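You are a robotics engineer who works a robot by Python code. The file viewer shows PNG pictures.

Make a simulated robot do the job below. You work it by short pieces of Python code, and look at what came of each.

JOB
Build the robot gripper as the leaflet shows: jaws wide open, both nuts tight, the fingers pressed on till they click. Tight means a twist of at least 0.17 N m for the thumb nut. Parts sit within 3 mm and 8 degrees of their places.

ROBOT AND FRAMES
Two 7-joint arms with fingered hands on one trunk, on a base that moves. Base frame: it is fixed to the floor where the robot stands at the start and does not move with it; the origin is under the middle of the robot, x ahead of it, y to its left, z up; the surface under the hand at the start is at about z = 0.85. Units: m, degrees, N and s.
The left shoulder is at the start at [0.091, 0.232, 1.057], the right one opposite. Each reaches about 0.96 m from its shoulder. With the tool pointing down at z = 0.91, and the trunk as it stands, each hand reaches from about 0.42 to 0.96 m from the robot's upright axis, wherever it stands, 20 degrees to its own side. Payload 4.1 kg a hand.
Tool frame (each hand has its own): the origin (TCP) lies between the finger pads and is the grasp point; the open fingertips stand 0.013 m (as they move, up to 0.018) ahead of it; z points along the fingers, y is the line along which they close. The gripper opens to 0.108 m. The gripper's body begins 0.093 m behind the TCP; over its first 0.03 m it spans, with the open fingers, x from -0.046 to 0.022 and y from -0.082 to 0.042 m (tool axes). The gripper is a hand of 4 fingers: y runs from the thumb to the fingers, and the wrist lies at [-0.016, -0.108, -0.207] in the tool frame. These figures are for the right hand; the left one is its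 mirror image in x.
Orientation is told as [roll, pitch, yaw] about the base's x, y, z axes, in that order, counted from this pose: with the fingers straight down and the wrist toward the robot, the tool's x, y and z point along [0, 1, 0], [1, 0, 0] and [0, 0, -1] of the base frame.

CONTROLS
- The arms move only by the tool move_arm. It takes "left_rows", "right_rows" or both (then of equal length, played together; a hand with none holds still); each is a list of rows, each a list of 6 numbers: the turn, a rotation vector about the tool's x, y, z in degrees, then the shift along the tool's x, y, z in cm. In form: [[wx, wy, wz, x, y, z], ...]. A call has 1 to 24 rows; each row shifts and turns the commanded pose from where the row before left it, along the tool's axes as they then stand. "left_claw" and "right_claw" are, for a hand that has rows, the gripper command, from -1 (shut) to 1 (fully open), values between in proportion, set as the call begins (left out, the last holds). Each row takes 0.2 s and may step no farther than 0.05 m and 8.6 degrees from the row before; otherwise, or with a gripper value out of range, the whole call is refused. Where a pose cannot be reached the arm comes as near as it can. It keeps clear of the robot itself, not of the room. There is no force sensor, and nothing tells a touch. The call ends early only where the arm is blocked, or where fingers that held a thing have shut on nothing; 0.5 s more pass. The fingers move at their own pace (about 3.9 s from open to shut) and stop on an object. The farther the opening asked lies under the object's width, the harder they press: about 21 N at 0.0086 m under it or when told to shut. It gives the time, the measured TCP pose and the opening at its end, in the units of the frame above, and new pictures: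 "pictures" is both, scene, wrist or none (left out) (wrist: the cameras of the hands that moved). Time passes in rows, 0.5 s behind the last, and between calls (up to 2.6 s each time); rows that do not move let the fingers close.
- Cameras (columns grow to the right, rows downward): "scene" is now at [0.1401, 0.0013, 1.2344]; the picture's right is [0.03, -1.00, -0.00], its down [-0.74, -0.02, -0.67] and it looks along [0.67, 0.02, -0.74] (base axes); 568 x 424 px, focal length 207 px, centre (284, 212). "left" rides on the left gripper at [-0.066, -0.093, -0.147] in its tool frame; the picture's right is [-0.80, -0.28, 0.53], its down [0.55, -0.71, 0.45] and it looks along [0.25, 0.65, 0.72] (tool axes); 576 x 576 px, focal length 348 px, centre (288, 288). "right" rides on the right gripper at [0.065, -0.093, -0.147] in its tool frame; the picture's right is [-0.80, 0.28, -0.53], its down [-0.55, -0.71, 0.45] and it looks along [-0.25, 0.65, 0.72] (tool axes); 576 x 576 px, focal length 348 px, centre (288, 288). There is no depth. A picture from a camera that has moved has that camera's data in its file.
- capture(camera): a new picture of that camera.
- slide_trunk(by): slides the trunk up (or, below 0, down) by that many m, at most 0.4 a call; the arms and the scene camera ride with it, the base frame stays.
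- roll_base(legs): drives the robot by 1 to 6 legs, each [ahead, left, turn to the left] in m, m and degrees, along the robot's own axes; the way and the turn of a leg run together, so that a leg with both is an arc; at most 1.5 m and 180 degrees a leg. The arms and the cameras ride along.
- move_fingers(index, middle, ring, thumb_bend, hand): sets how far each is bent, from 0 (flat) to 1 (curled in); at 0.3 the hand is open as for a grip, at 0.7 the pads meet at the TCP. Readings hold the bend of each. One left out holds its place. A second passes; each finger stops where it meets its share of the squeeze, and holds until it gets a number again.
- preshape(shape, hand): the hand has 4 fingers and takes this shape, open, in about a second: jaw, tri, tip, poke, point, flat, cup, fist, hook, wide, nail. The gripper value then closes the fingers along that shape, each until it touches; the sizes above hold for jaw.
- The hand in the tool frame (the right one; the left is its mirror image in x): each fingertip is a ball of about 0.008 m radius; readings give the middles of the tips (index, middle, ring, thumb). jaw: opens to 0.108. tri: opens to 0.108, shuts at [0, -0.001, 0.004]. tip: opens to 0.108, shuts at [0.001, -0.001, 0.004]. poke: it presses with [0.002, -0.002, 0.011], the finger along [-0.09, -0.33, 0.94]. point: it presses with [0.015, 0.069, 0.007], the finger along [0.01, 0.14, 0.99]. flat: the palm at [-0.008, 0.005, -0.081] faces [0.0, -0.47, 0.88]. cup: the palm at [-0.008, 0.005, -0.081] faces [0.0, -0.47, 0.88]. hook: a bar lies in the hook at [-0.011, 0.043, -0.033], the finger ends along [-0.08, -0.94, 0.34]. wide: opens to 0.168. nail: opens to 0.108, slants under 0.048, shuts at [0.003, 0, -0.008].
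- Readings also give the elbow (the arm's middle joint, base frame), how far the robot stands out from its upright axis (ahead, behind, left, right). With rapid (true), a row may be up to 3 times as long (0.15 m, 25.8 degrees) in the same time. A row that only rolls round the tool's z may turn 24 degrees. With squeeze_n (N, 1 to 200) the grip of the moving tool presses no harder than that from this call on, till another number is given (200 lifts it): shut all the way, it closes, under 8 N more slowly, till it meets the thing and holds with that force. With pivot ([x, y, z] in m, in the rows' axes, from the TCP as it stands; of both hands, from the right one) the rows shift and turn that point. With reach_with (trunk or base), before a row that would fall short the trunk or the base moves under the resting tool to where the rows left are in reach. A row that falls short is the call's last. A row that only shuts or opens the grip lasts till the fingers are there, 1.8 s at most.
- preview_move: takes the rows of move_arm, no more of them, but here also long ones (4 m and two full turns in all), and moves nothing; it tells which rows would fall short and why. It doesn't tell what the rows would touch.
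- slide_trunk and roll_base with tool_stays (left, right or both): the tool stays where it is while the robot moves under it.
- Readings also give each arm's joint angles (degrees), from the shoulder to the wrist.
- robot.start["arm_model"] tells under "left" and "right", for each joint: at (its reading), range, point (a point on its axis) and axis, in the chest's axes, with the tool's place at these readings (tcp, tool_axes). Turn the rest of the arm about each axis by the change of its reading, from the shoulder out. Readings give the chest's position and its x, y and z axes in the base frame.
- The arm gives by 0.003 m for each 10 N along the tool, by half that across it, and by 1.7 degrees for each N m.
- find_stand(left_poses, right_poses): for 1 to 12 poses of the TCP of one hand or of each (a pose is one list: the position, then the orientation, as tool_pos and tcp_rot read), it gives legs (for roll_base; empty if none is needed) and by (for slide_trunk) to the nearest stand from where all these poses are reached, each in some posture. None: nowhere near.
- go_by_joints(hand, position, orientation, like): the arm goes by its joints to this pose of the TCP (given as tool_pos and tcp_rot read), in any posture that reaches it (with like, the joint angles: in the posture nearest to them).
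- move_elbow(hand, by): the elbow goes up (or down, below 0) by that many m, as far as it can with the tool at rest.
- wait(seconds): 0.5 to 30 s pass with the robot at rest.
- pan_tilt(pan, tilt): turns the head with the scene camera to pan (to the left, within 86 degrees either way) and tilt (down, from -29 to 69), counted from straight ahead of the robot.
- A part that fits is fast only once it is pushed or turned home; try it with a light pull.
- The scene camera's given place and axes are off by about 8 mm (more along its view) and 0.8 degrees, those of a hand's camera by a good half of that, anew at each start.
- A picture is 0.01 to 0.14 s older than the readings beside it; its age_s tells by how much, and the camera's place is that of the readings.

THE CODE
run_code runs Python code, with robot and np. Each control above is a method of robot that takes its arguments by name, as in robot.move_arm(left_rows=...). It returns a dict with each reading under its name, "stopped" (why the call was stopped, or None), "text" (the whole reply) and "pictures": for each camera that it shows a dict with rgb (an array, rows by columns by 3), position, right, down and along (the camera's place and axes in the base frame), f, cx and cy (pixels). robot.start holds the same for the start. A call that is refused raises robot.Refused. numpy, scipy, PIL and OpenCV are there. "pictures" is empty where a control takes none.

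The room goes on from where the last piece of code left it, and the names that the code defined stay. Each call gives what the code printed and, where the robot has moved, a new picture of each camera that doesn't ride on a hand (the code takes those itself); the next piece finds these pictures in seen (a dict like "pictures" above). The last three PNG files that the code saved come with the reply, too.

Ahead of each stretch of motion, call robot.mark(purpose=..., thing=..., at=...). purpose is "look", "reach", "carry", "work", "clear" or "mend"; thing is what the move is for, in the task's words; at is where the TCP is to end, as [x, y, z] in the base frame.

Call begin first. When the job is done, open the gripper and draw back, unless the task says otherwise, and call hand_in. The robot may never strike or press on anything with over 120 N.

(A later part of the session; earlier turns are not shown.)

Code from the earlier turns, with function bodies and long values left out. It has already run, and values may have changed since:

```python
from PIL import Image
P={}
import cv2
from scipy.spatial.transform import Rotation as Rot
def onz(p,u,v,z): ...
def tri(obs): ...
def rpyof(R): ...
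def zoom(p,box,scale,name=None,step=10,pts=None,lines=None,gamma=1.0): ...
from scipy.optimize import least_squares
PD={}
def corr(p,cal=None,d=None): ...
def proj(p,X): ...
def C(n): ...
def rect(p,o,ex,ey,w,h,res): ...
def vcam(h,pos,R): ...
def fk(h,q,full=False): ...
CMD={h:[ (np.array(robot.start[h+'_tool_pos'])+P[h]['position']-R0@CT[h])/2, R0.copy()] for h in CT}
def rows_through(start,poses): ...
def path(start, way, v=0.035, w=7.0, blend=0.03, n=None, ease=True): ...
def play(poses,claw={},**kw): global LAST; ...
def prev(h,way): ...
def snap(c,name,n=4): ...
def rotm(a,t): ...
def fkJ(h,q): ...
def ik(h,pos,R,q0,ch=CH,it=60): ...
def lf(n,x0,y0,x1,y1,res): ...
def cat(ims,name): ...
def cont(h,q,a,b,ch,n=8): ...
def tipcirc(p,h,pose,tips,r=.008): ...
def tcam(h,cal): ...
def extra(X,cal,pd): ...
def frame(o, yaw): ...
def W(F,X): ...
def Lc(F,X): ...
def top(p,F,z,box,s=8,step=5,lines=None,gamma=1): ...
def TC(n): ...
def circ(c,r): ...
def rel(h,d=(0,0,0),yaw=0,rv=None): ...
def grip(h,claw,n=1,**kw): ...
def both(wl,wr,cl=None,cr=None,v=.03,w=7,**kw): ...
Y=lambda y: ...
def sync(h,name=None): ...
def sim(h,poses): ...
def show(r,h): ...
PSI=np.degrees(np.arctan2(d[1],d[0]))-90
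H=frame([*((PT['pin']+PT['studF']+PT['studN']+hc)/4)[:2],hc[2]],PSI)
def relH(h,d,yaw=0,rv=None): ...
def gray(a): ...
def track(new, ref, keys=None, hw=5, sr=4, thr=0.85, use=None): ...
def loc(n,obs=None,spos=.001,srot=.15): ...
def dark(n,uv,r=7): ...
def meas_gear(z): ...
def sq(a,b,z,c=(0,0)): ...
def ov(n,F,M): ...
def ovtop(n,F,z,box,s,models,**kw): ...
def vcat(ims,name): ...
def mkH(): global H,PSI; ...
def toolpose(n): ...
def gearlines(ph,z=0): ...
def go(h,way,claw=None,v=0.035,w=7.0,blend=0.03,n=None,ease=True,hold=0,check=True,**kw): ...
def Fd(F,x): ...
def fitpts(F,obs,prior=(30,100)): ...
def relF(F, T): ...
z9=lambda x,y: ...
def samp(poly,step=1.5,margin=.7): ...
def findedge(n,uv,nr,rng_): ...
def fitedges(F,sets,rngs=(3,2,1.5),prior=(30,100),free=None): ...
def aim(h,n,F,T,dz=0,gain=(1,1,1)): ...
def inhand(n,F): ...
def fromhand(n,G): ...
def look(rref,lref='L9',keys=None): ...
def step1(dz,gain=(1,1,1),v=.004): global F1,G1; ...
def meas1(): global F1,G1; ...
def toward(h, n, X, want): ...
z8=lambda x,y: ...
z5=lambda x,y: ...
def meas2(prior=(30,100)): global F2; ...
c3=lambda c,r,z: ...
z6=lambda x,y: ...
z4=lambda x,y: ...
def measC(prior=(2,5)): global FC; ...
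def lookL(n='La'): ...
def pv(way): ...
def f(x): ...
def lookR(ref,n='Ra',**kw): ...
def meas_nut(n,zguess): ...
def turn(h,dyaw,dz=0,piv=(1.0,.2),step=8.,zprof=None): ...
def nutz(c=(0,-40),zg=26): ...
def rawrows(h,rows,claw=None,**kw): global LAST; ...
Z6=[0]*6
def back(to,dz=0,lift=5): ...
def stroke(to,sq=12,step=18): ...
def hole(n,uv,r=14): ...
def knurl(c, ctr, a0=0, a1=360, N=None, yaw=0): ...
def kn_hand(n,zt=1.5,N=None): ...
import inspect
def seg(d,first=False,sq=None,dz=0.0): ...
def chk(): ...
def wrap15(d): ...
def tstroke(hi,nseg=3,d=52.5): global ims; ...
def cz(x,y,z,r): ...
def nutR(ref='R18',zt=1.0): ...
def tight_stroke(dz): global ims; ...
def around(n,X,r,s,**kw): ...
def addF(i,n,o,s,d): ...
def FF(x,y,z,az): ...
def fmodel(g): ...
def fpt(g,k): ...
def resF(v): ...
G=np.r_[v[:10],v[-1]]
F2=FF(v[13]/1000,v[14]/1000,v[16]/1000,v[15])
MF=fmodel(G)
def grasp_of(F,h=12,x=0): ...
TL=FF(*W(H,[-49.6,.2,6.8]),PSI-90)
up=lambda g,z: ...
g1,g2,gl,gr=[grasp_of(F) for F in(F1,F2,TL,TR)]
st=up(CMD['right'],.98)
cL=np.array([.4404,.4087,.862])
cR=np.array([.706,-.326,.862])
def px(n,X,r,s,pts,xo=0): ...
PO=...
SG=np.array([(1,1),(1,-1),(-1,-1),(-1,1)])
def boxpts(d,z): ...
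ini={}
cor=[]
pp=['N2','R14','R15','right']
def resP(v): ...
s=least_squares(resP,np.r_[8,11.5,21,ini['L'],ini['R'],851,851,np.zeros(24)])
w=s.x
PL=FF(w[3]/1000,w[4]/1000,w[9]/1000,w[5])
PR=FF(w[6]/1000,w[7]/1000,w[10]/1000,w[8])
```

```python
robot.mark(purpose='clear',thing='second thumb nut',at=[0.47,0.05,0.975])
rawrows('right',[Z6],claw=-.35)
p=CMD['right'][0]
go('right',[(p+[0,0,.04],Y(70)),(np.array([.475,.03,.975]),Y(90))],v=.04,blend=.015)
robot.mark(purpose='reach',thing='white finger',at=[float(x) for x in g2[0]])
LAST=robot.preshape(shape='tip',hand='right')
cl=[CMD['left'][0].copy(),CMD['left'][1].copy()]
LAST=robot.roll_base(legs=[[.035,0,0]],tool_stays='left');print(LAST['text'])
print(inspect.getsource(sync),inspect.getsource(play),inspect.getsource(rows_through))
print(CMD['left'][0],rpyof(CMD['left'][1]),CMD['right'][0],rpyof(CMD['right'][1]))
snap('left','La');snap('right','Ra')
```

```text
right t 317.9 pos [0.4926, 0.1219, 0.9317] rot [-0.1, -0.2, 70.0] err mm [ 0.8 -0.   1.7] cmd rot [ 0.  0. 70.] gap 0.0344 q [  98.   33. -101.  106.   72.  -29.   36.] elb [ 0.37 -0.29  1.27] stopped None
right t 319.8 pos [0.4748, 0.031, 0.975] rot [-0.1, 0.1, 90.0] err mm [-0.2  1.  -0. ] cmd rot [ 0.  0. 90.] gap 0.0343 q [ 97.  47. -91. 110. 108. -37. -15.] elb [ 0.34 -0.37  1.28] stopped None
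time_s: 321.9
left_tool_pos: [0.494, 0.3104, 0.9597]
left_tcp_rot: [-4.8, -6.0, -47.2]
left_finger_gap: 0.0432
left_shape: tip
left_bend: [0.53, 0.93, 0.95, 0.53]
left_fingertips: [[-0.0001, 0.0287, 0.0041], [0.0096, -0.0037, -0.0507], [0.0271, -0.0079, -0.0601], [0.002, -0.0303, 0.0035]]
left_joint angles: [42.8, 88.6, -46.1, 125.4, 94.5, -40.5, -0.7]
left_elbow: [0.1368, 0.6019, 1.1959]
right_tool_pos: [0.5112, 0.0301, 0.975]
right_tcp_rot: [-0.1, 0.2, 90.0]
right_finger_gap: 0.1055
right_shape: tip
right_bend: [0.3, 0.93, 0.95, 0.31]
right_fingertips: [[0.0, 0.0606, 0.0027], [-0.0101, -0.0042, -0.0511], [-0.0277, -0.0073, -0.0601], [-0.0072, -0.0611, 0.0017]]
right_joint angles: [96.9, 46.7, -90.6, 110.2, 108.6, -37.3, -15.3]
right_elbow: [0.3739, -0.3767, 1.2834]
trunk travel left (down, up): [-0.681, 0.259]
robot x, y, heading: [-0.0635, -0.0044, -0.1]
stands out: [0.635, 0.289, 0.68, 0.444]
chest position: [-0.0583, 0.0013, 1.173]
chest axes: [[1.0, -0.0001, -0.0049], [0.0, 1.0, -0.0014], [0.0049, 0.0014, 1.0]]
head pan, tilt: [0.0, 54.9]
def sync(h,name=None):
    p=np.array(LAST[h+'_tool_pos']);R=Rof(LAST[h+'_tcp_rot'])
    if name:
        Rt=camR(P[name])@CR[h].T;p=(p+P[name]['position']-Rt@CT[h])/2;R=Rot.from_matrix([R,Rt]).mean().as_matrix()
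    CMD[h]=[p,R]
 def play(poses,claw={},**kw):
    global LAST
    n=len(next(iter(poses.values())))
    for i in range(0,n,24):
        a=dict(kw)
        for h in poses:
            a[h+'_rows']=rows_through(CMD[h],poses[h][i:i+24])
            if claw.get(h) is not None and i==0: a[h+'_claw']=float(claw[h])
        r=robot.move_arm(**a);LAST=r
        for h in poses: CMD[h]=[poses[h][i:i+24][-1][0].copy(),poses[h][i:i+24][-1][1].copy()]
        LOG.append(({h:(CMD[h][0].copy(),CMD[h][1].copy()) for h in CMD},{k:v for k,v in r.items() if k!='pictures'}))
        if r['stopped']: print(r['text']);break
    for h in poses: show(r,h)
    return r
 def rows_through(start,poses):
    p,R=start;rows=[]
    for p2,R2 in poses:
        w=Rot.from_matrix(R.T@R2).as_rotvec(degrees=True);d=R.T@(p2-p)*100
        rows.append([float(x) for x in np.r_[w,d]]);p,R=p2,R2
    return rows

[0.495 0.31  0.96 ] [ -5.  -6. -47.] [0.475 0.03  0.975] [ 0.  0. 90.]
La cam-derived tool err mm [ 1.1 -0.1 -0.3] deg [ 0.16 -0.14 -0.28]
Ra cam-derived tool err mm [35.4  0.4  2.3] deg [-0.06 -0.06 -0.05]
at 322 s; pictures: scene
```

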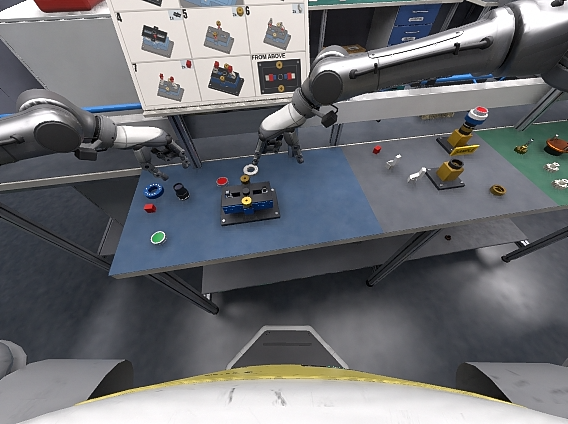

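```python
CMD['right']=[np.array([.5103,.030,.975]),Y(90)]
lookL();nutz((0,40),24);nutz((0,-40),24);lookR('R18');P['R19']=P['Ra'];PD['R19']=PD['Ra'];P['L11']=P['La'];PD['L11']=PD['La']
go('right',[(np.array([g2[0][0]-.01,g2[0][1]+.02,.965]),g2[1]),up(g2,.925)],claw=-.26,v=.04,hold=1)
snap('right','R20')
cat([Image.fromarray(P['R20']['rgb']),around('R20',W(F2,[5,0,25]),60,6,lines=ov('R20',F2,MF))],'a.png')
cat([Image.fromarray(P['L11']['rgb']),Image.fromarray(P['R19']['rgb'])],'b.png')
```

```text
La cam-derived tool err mm [ 1.1 -0.1 -0.3] deg [ 0.16 -0.14 -0.28]
La loc [-0.02 -0.02 -0.01] [ 0.5 -0.2  0.4] {'bNL': 0.1, 'bFL': 0.1, 'hbF': 0.1, 'ebN': 0.2, 'ebF': 0.4, 'pN': 0.0, 'pF': 0.2}
nut top from left cam [ 0.   39.81 24.38] [393.41 157.58]
nut top from left cam [ -0.   -40.13  24.12] [511.55 125.06]
Ra cam-derived tool err mm [0.1 0.4 2.3] deg [-0.06 -0.06 -0.05]
Ra loc [ 0.   -0.11  0.02] [ 0.8 -0.1 -0.4] {'bNR': 0.3, 'kiNR': 1.0, 'bFR': 0.2, 'nA': 0.6}
right t 325.3 pos [0.5602, -0.4037, 0.9257] rot [0.0, 0.1, 163.8] err mm [ 2.1 -0.1  0.7] cmd rot [  0.    0.  163.8] gap 0.041 q [  78.   59.  -80.   68.  121. -110. -137.] elb [ 0.33 -0.47  1.21] stopped None
R20 cam-derived tool err mm [ 0.1 -1.6  2.8] deg [-0.   -0.01 -0.05]
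at 325 s; pictures: scene, a.png, b.png
```

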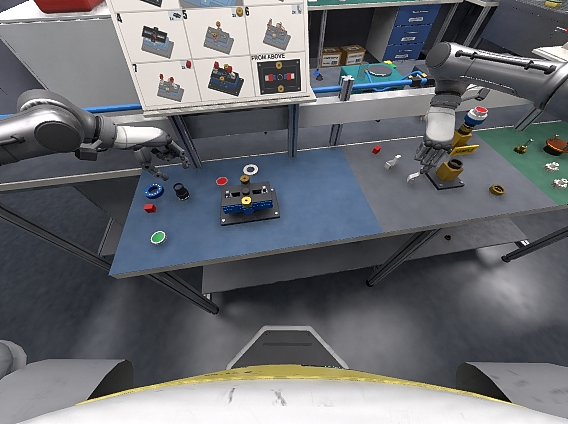

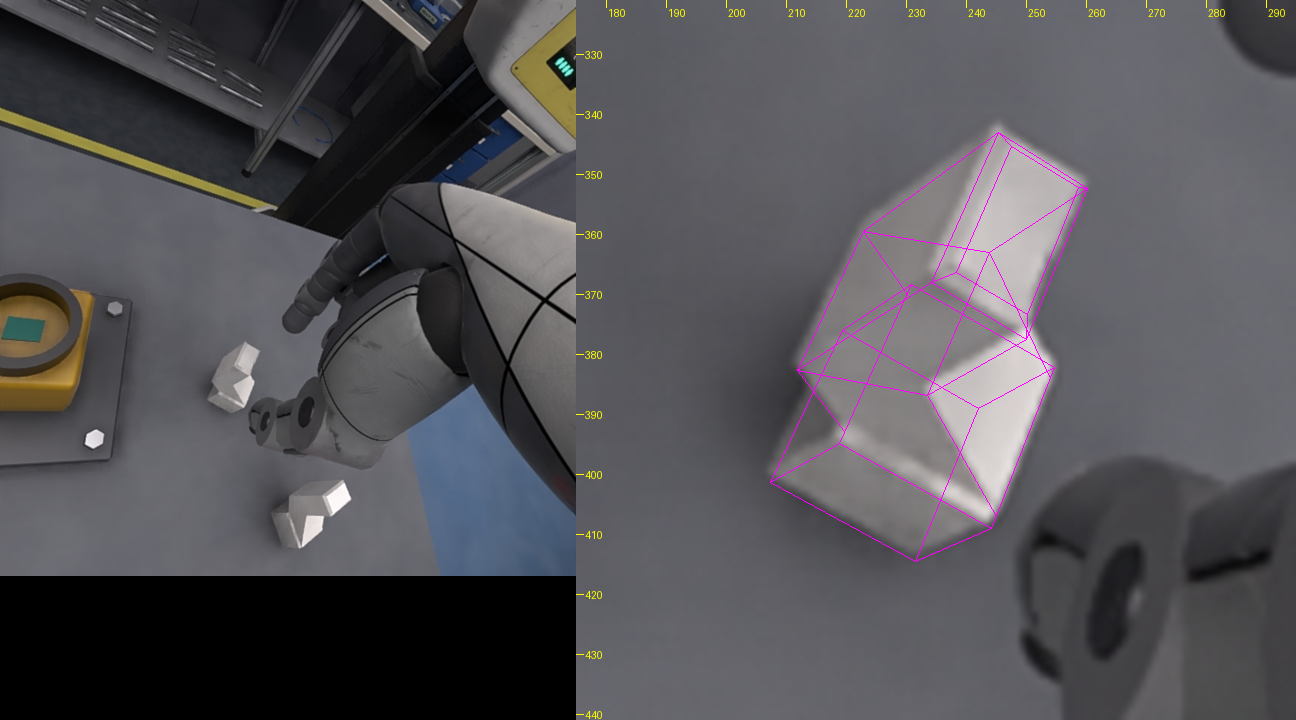

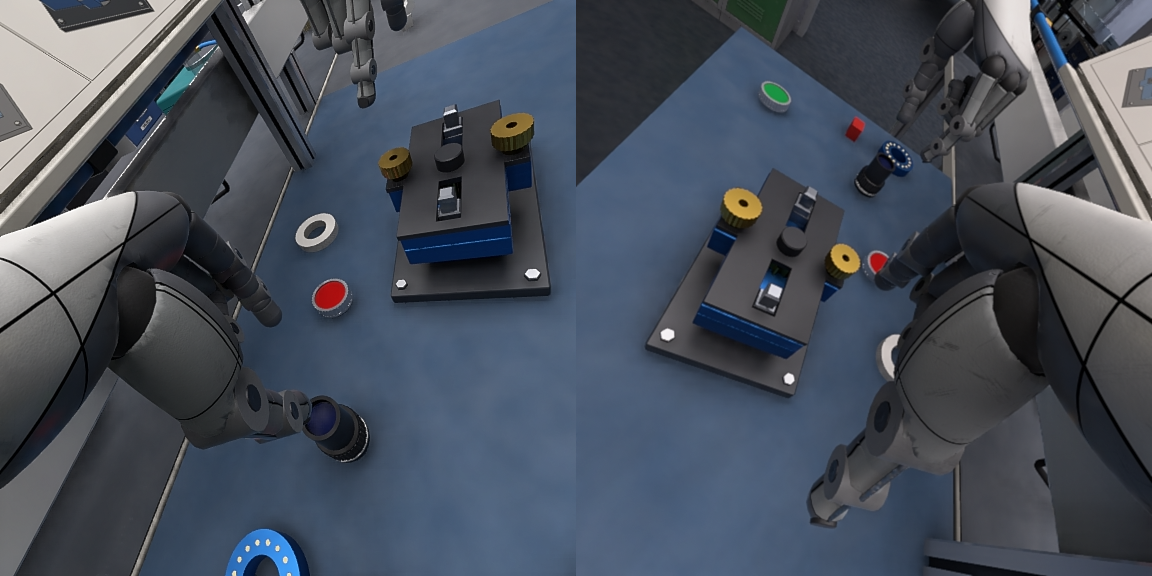

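```python
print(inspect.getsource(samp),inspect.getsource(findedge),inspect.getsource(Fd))
def fe(*ks):
    out=[]
    for k in ks:
        if k[0]=='w': q=fpt(G,'s'+k[1:]);q[1]=np.sign(q[1])*G[3]
        else: q=fpt(G,k)
        out.append(q)
    return np.array(out)
SR=np.vstack([samp(fe('b+-','b--','s--','s-+')),samp(fe('k+-','k++','c++','c-+','c--','k--','w--'))])
def fit_planar(F,n,S):
    for rg in(3,2,1.5):
        c=C(n);uv=proj(c,W(F,S[:,:3]));t=proj(c,W(F,S[:,:3]+.1*S[:,3:]))-uv;t/=np.linalg.norm(t,axis=1)[:,None];nr=np.c_[t[:,1],-t[:,0]]
        off,ok=findedge(n,uv,nr,rg);U=(uv+off[:,None]*nr)[ok]
        mv=lambda x:(F[0]+[x[0]/1000,x[1]/1000,0],Rot.from_euler('z',x[2],degrees=True).as_matrix()@F[1])
        s=least_squares(lambda x:((proj(c,W(mv(x),S[ok,:3]))-U)*nr[ok]).sum(1),np.zeros(3),loss='soft_l1',f_scale=.5);F=mv(s.x)
    print('planar fit',ok.sum(),np.median(np.abs(s.fun)).round(2));return F
azof=lambda F:np.degrees(np.arctan2(F[1][1,0],F[1][0,0]))
Fa=fit_planar(F2,'R20',SR);print((Fa[0]-F2[0])*1000,azof(Fa))
t=toward('right','R20',W(Fa,[0,0,12]),(0,-.8,3.6));print((t[0]-g2[0])*1000)
tgt=(t[0]+g2[0])/2;tgt[2]=g2[0][2]-.0012
go('right',[(np.r_[tgt[:2],.905],Y(azof(Fa)+270)),(tgt,Y(azof(Fa)+270))],v=.018)
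snap('right','R21');Fb=fit_planar(Fa,'R21',SR);tp,tR=toolpose('R21');print(tR.T@(W(Fb,[0,0,12])-tp)*1000,azof(Fb)+270-rpyof(tR)[2])
cat([Image.fromarray(P['R21']['rgb']),around('R21',W(F2,[5,0,25]),70,6,lines=ov('R21',Fb,MF))],'a.png')
```

```text
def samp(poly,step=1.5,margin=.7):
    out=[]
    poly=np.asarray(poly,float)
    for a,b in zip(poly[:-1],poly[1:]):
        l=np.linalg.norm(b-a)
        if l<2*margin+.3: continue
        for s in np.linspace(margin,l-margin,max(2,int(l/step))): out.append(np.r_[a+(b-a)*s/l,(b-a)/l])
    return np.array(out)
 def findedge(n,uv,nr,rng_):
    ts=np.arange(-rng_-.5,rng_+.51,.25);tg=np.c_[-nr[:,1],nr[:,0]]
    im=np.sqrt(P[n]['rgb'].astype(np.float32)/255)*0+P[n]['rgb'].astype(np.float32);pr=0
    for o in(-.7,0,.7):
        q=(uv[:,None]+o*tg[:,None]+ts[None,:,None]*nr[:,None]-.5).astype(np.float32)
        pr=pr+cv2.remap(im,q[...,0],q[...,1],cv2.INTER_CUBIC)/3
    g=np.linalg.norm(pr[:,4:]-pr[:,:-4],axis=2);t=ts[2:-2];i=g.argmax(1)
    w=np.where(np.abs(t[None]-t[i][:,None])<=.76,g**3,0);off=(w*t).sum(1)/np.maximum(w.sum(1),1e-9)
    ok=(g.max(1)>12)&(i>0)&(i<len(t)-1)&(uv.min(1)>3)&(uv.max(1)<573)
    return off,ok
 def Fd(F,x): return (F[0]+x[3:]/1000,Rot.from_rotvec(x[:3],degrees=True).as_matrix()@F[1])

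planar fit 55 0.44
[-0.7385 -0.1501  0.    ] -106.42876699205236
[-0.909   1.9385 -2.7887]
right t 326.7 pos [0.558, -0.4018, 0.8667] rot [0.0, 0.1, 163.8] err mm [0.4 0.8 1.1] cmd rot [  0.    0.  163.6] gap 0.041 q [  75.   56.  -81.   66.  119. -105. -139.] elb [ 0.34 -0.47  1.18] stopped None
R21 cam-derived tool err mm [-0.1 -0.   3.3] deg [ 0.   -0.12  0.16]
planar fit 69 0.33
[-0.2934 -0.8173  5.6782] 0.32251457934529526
at 327 s; pictures: scene, a.png
```

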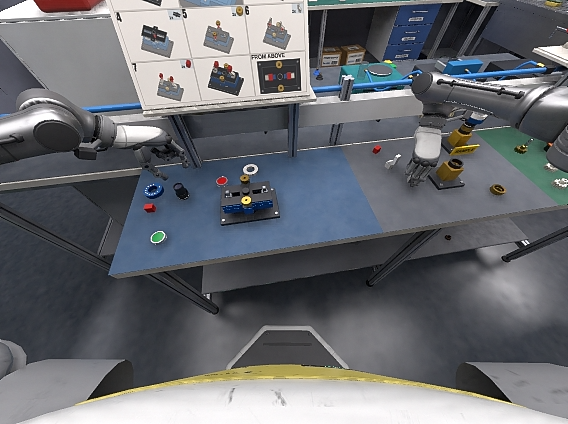

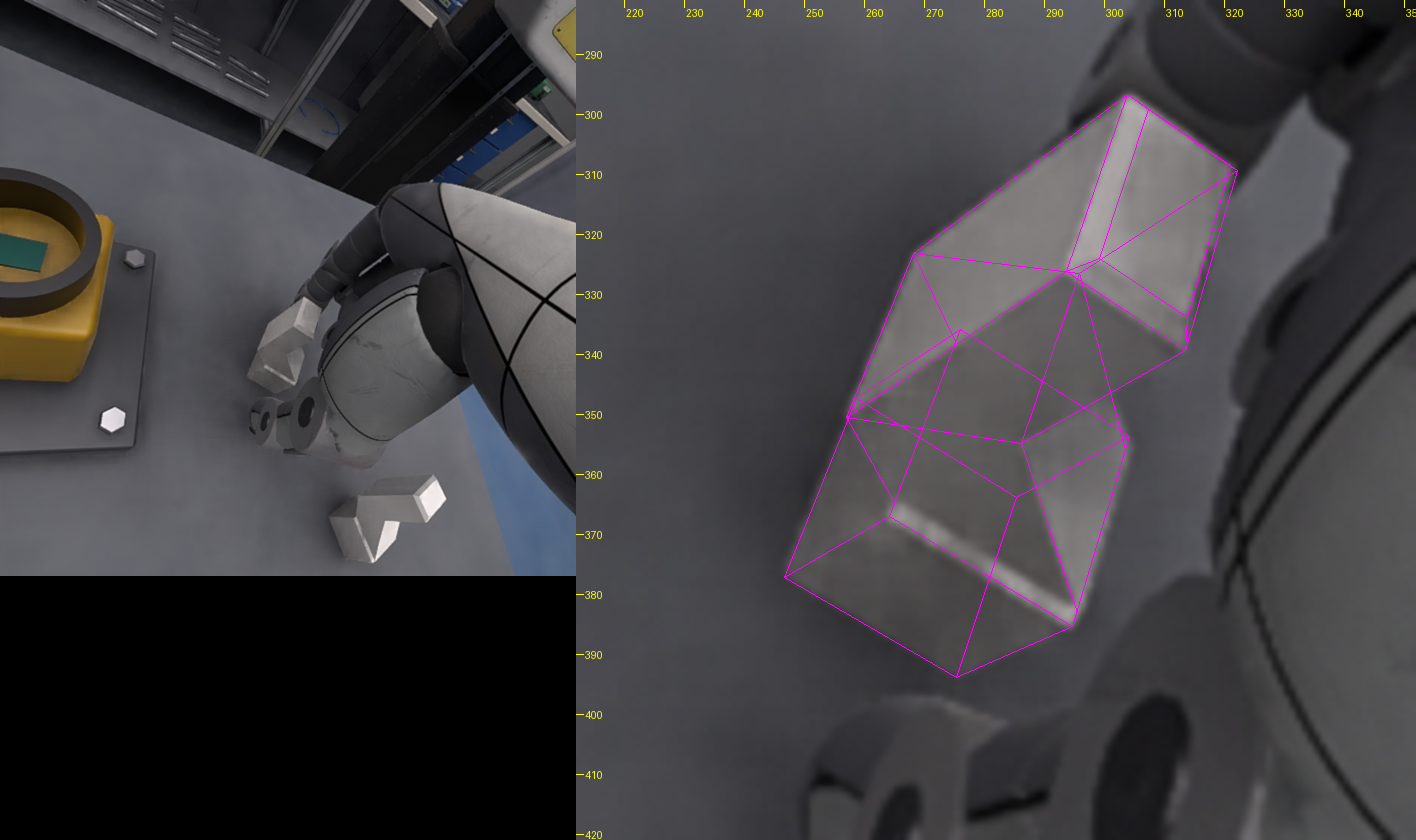

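```python
go('right',[rel('right',(0,0,-1.2))],n=1,claw=-.5)
grip('right',-1,2,squeeze_n=200)
snap('right','R22')
SR2=np.vstack([samp(fe('b++','b+-'))[4:],samp(fe('s--','s-+'))[4:],samp(fe('k+-','k++','c++','c-+','c--','k--')),samp(fe('k+-','c+-'))])
Fc=fitedges(Fb,[('R22',SR2)]);GH=inhand('R22',Fc);print(GH[0]*1000,relF(Fc,Fb))
cat([around('R22',W(F2,[5,0,25]),70,6),around('R22',W(F2,[5,0,25]),70,6,lines=ov('R22',Fc,MF))],'a.png')
```

```text
right t 327.3 pos [0.5582, -0.4031, 0.8657] rot [0.0, 0.1, 163.8] err mm [ 0.6 -0.5  1.3] cmd rot [  0.    0.  163.6] gap 0.0339 q [  75.   56.  -81.   65.  119. -105. -140.] elb [ 0.34 -0.46  1.17] stopped None
right t 329.2 pos [0.5582, -0.403, 0.8658] rot [0.0, 0.1, 163.8] err mm [ 0.6 -0.4  1.4] cmd rot [  0.    0.  163.6] gap 0.0166 q [  75.   56.  -81.   65.  119. -105. -140.] elb [ 0.34 -0.46  1.17] stopped None
tips [[0.8, 14.4, 4.7], [-8.8, -4.2, -60.3], [-27.3, -6.3, -69.2], [0.1, -14.7, 2.4]] [0.65, 0.99, 1.0, 0.64]
R22 cam-derived tool err mm [ 0.3 -1.2  3.9] deg [-0.02 -0.07  0.25]
edge fit n [27] med 0.18
[-0.2351 -1.2171 16.9051] (array([1.4523, 0.4673, 0.1949]), array([ 0.7897, -1.6074, -2.1731]))
at 329 s; pictures: scene, a.png
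```

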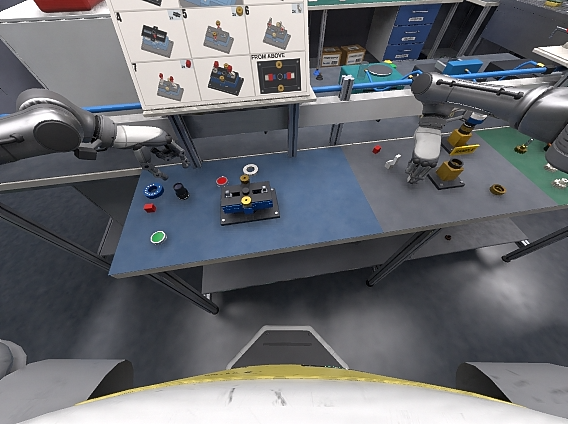

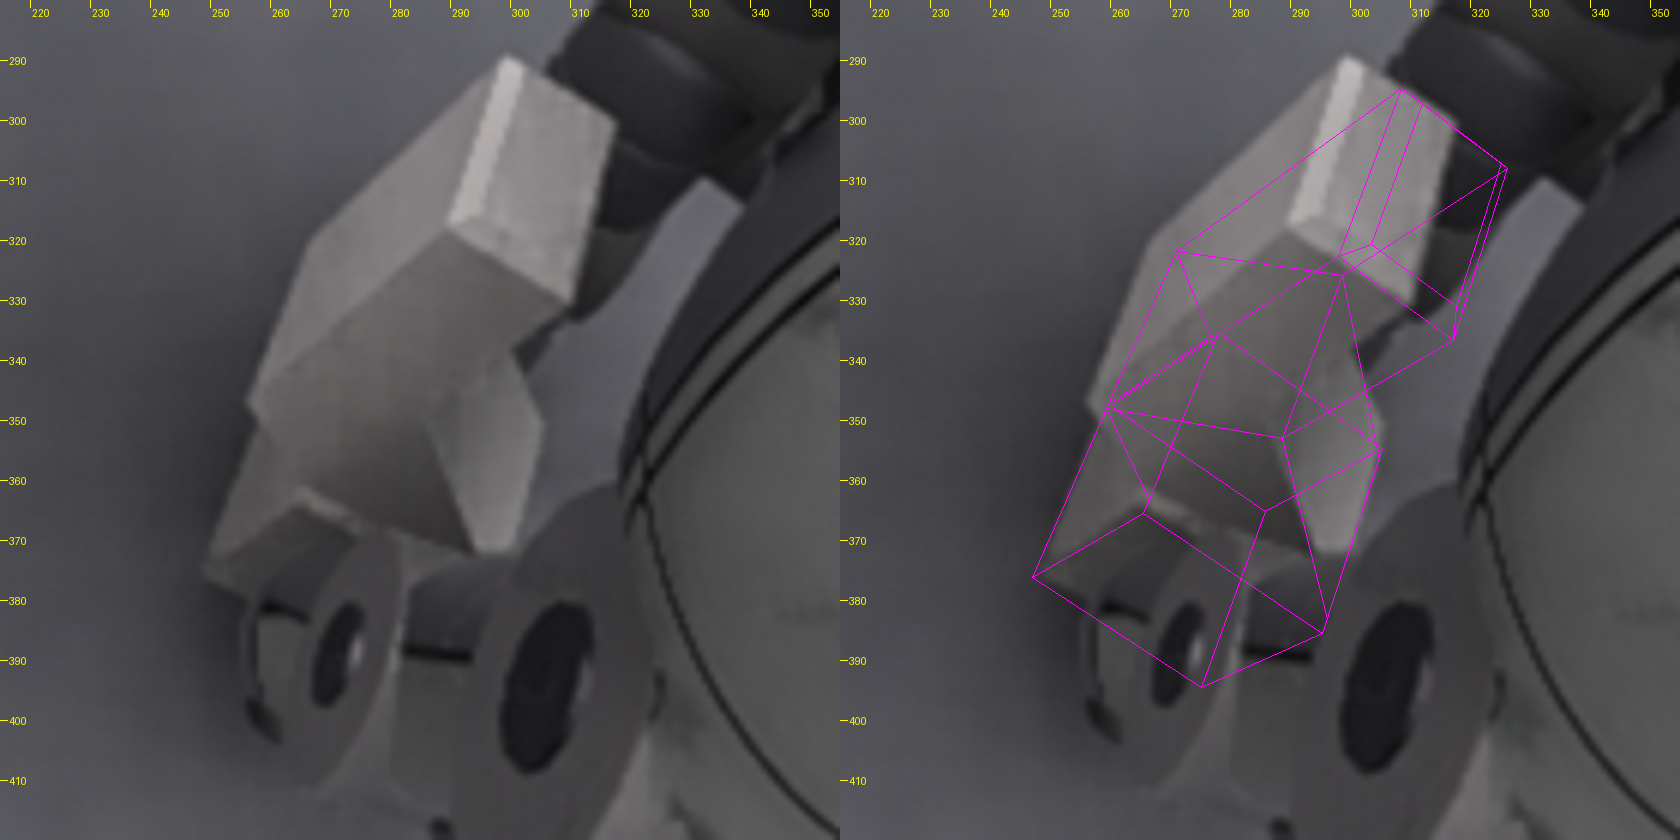

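```python
def fobs(n,o,s,d): return [(n,fpt(G,k),np.array([o[0]+x/s,o[1]+y/s])) for k,(x,y) in d.items()]
o=proj(C('R22'),W(F2,[5,0,25])).astype(int)-70;print(o)
Fc=fitpts(Fb,fobs('R22',o,6,{'c++':(505,55),'c-+':(618,122),'c--':(573,304),'c+-':(447,226),'k++':(308,240),'k+-':(246,402),'b+-':(200,573),'s+-':(293,503),'k--':(422,400),'s-+':(545,428)}))
def tell(F,T): return (T[1].T@(F[0]-T[0])*1000).round(2),(T[1].T@Rot.from_matrix(F[1]@T[1].T).as_rotvec(degrees=True)).round(2)
print(tell(Fc,Fb))
Fc=fitedges(Fc,[('R22',SR2)],rngs=(2,1.5),prior=(30,2));GH=inhand('R22',Fc);print(GH[0]*1000,tell(Fc,Fb))
cat([around('R22',W(F2,[5,0,25]),70,6,lines=ov('R22',Fc,MF))],'a.png')
```

```text
[215 280]
res [-0.7  6.2 -3.9  3.1 -3.4 -3.8  2.8  1.   0.2 -2.6  5.  -4.1 -6.5  6.5  2.4 -2.8  2.5 -3.1  2.  -0.6]
(array([15.45, 23.33, 33.79]), array([100.72,   4.97, -42.93]))
edge fit n [49] med 0.18
[ 14.546  -29.1666 -14.9449] (array([16.  , 28.9 , 32.08]), array([ 88.87,   3.53, -41.35]))
at 329 s; pictures: a.png
```

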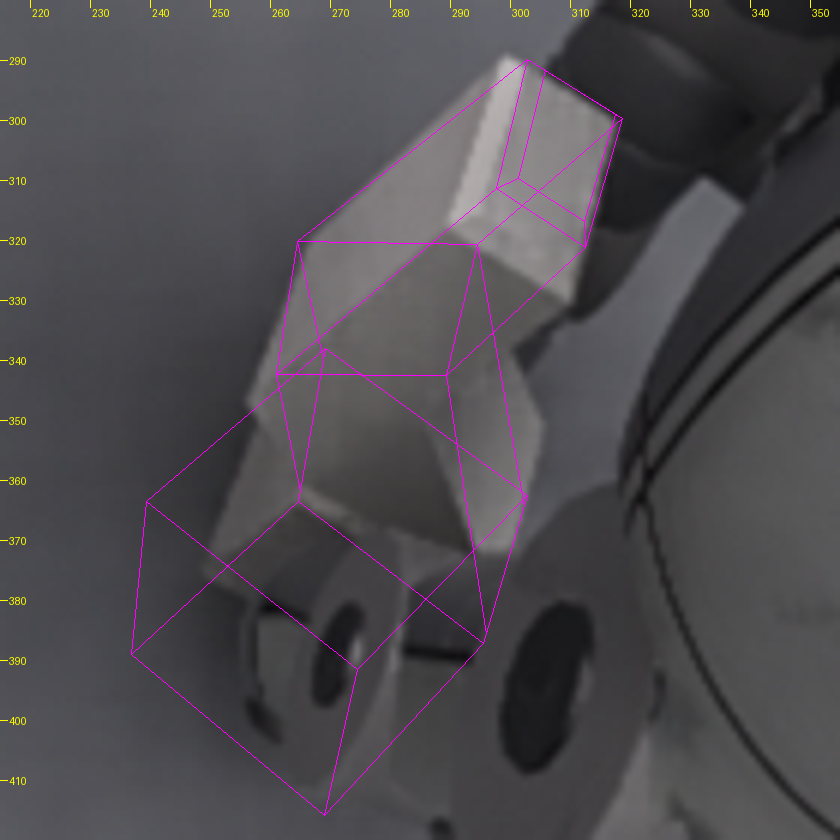

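```python
SR=np.vstack([samp(fe('b++','b-+','s-+','s--')),samp(fe('k++','k+-','c+-','c--','c-+','k-+','w-+'))])
SR2=np.vstack([samp(fe('b+-','b++'))[5:],samp(fe('s-+','s--'))[5:],samp(fe('k++','k+-','c+-','c--','c-+','k-+'))[:-4],samp(fe('k++','c++'))])
Fb=fit_planar(Fb,'R21',SR)
Fc=fitpts(Fb,fobs('R22',o,6,{'c+-':(505,55),'c--':(618,122),'c-+':(573,304),'c++':(447,226),'k+-':(308,240),'k++':(246,402),'b++':(200,573),'s++':(293,503),'k-+':(422,400),'s--':(545,428)}),prior=(30,2))
print(tell(Fc,Fb))
Fc=fitedges(Fc,[('R22',SR2)],rngs=(2,1.5),prior=(30,2));GH=inhand('R22',Fc);print(GH[0]*1000,tell(Fc,Fb))
cat([around('R22',W(F2,[5,0,25]),70,6,lines=ov('R22',Fc,MF))],'a.png')
```

```text
planar fit 102 0.12
res [ 0.  -0.1  0.3  0.8 -0.4 -0.9 -0.1 -0.4  0.5 -0.1  0.2 -0.6 -0.   0.5  0.7 -0.3 -0.3  2.2 -0.8 -1. ]
(array([0.77, 0.06, 0.54]), array([1.84, 3.43, 0.42]))
edge fit n [83] med 0.1
[-0.2248 -0.6948 15.101 ] (array([1.12, 0.56, 2.  ]), array([1.04, 3.63, 0.86]))
at 329 s; pictures: a.png
```

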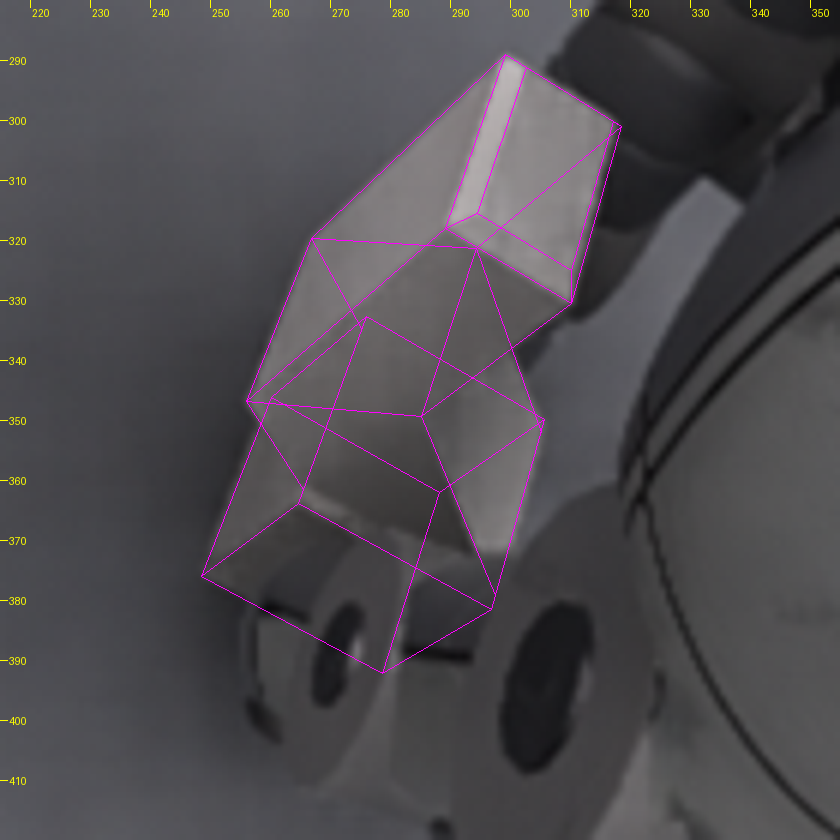

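```python
snap('scene','S5')
for n in('scene','leaf','S2','S3','S4','S5'): print(n,P[n].get('cam'),np.round(P[n]['position'],3),np.round(P[n]['along'],2))
sift=cv2.SIFT_create()
def feats(n):
    g=cv2.resize(cv2.cvtColor(P[n]['rgb'],cv2.COLOR_RGB2GRAY),None,fx=3,fy=3,interpolation=cv2.INTER_CUBIC);k,d=sift.detectAndCompute(g,None);return (np.array([x.pt for x in k])+.5)/3,d
k5,d5=feats('S5');m=(k5[:,0]>140)&(k5[:,0]<312)&(k5[:,1]<100);k5,d5=k5[m],d5[m];XX=[]
for n in('leaf','S2','S3','scene'):
    k,d=feats(n)
    for a,b in cv2.BFMatcher().knnMatch(d5,d,k=2):
        if a.distance<.7*b.distance:
            X,res=tri([(C('S5'),*k5[a.queryIdx]),(C(n),*k[a.trainIdx])])
            if np.abs(res).max()<1: XX.append(X)
XX=np.array(XX);print(len(XX))
s=least_squares(lambda c:XX[:,0]-(c[0]+c[1]*XX[:,1]+c[2]*(XX[:,2]-1.07)),[.64,-.17,.5],loss='soft_l1',f_scale=.003);print(s.x,np.median(np.abs(s.fun)),XX.min(0),XX.max(0));LEAF=s.x
tp,tR=CMD['right'];Ft=(tp,tR);ax=np.array([0,.606,.795]);wc=np.array([-16,-109,-206.])
a=np.linspace(0,2*np.pi,30);ring=lambda d,r:wc-d*ax+r*(np.cos(a)[:,None]*[1,0,0]+np.sin(a)[:,None]*np.cross(ax,[1,0,0]))
zoom(P['S5'],(390,20,530,190),5,'a.png',lines=ov('S5',Ft,[ring(d,38) for d in(-40,0,40,80)]))
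```

```text
scene scene [0.14  0.001 1.234] [ 0.67  0.02 -0.74]
leaf scene [0.154 0.02  1.311] [ 0.98  0.21 -0.06]
S2 scene [0.152 0.021 1.311] [ 0.98  0.21 -0.06]
S3 scene [ 0.132 -0.     1.224] [ 0.57  0.   -0.82]
S4 scene [ 0.133 -0.     1.224] [ 0.57 -0.   -0.82]
S5 scene [0.07  0.    1.364] [ 0.57 -0.   -0.82]
198
[ 0.6294 -0.1648  0.5446] 0.004241409767185067 [-0.0006 -0.0581  1.0163] [0.7718 0.407  1.3969]
at 329 s; pictures: a.png
```

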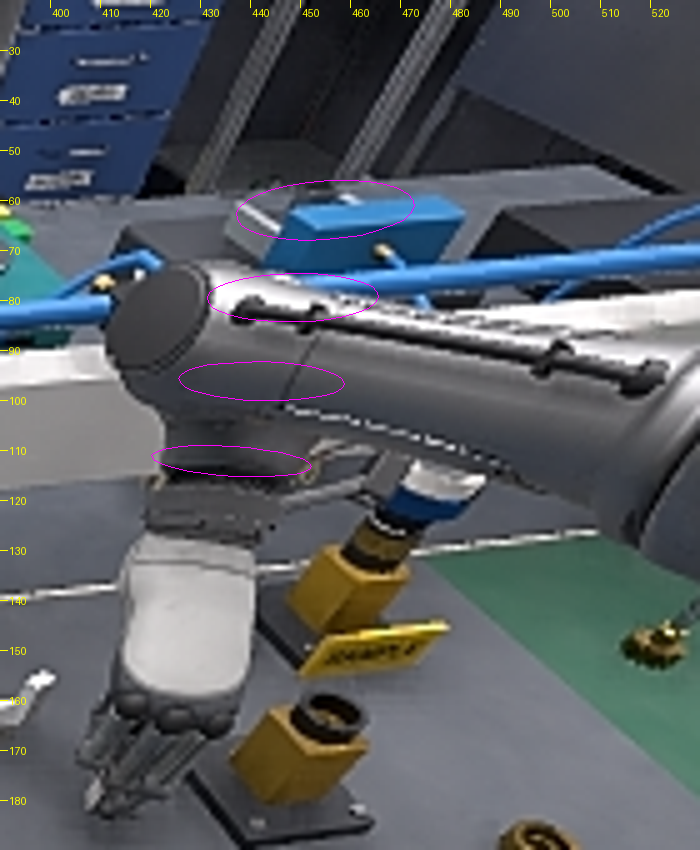

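```python
n_=np.array([1,-LEAF[1],-LEAF[2]]);n_/=np.linalg.norm(n_)
ex=np.array([-LEAF[1],-1,0]);ex/=np.linalg.norm(ex);ey=np.cross(-n_,ex);print(ex,ey)
LF=(np.array([LEAF[0]+LEAF[1]*.15,.15,1.07]),np.c_[ex,ey,-n_])
ims=[top(C(n),LF,0,(-250,-60,250,90),3,step=50) for n in('S5','leaf','L11','R19')]
vcat(ims,'a.png')
```

```text
[ 0.1626 -0.9867  0.    ] [0.4671 0.077  0.8809]
at 329 s; pictures: a.png
```

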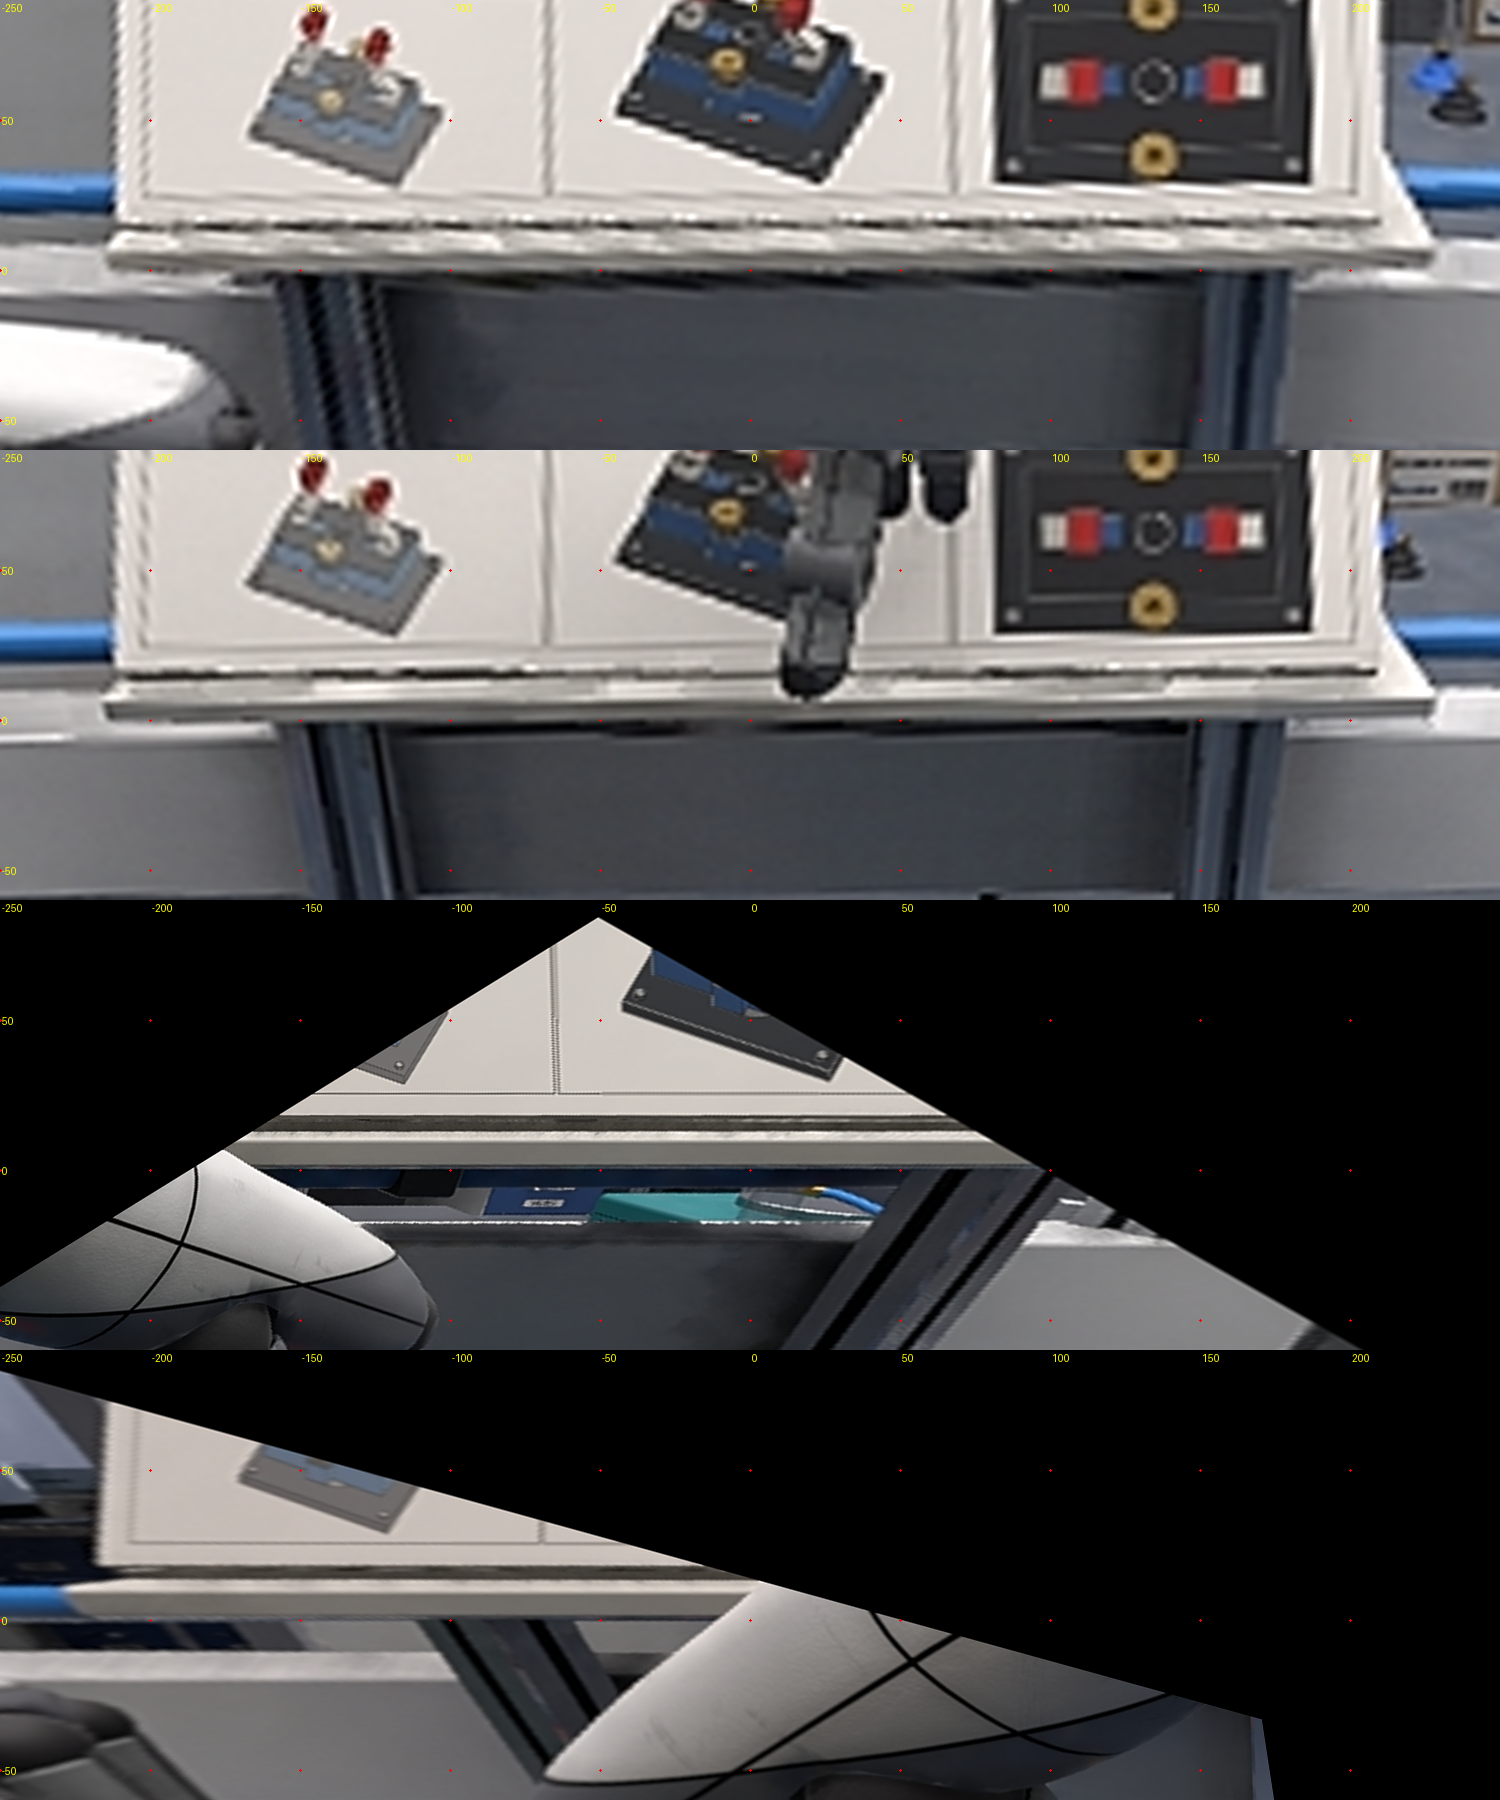

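```python
def tool_for(T,GH,dz=0):
    R=T[1]@GH[1].T;return (T[0]+[0,0,dz/1000]-R@GH[0],R)
hv=tool_for(TL,GH,22);print(hv[0],rpyof(hv[1]),hv[0]+hv[1]@[-.016,-.109,-.206])
robot.mark(purpose='carry',thing='white finger',at=[float(x) for x in tool_for(TL,GH)[0]])
p,R=CMD['right']
go('right',[(p+[-.003,0,.075],R),(np.array([.46,-.2,.975]),Y(168)),(np.array([.435,.10,.975]),hv[1]),(hv[0]+[0,0,.012],hv[1]),hv],v=.038,blend=.025,hold=2)
lookL();snap('right','R23');PD.pop('R23',None)
ob={**track('R23','R18',None,sr=5,thr=.75),**track('R23','R14',None,sr=5,thr=.75),**track('R23','R10',['bNR','bFR','bNL','bFL'],sr=5,thr=.75)};loc('R23',ob,spos=.0015)
Fh=fromhand('R23',GH);print(relF(Fh,TL))
cat([zoom(P['La'],(0,0,576,576),1,step=0,lines=ov('La',Fh,MF)),Image.fromarray(P['R23']['rgb'])],'a.png')
cat([around('La',W(Fh,[0,0,15]),60,7),around('R23',W(Fh,[0,0,15]),70,6,lines=ov('R23',Fh,MF))],'b.png')
```

```text
[0.4436 0.1658 0.9549] [   3.631    -0.9495 -170.9181] [0.55   0.2122 1.1577]
right t 334.7 pos [0.4446, 0.1664, 0.9554] rot [3.8, -0.8, -170.8] err mm [1.  0.6 0.5] cmd rot [   3.6   -0.9 -170.9] gap 0.0165 q [  98.    2.  -76.   59.  129. -104. -108.] elb [ 0.38 -0.09  1.21] stopped None
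La cam-derived tool err mm [ 0.5  0.1 -0.1] deg [ 0.14 -0.1  -0.29]
La loc [-0.02 -0.01  0.02] [ 0.5 -0.3  0.3] {'bNL': 0.1, 'bFL': 0.1, 'hbF': 0.1, 'ebN': 0.1, 'ebF': 0.3, 'pN': 0.0, 'pF': 0.1}
R23 cam-derived tool err mm [-0.2 -0.1  1.2] deg [-0.02 -0.08  0.14]
R23 loc [-0.04 -0.03 -0.12] [ 3.2 -0.2  1.5] {'nA': 0.2, 'keFL': 0.2}
(array([ 0.7191,  3.0928, 24.702 ]), array([ 0.098 , -0.074 ,  0.0221]))
at 335 s; pictures: scene, a.png, b.png
```

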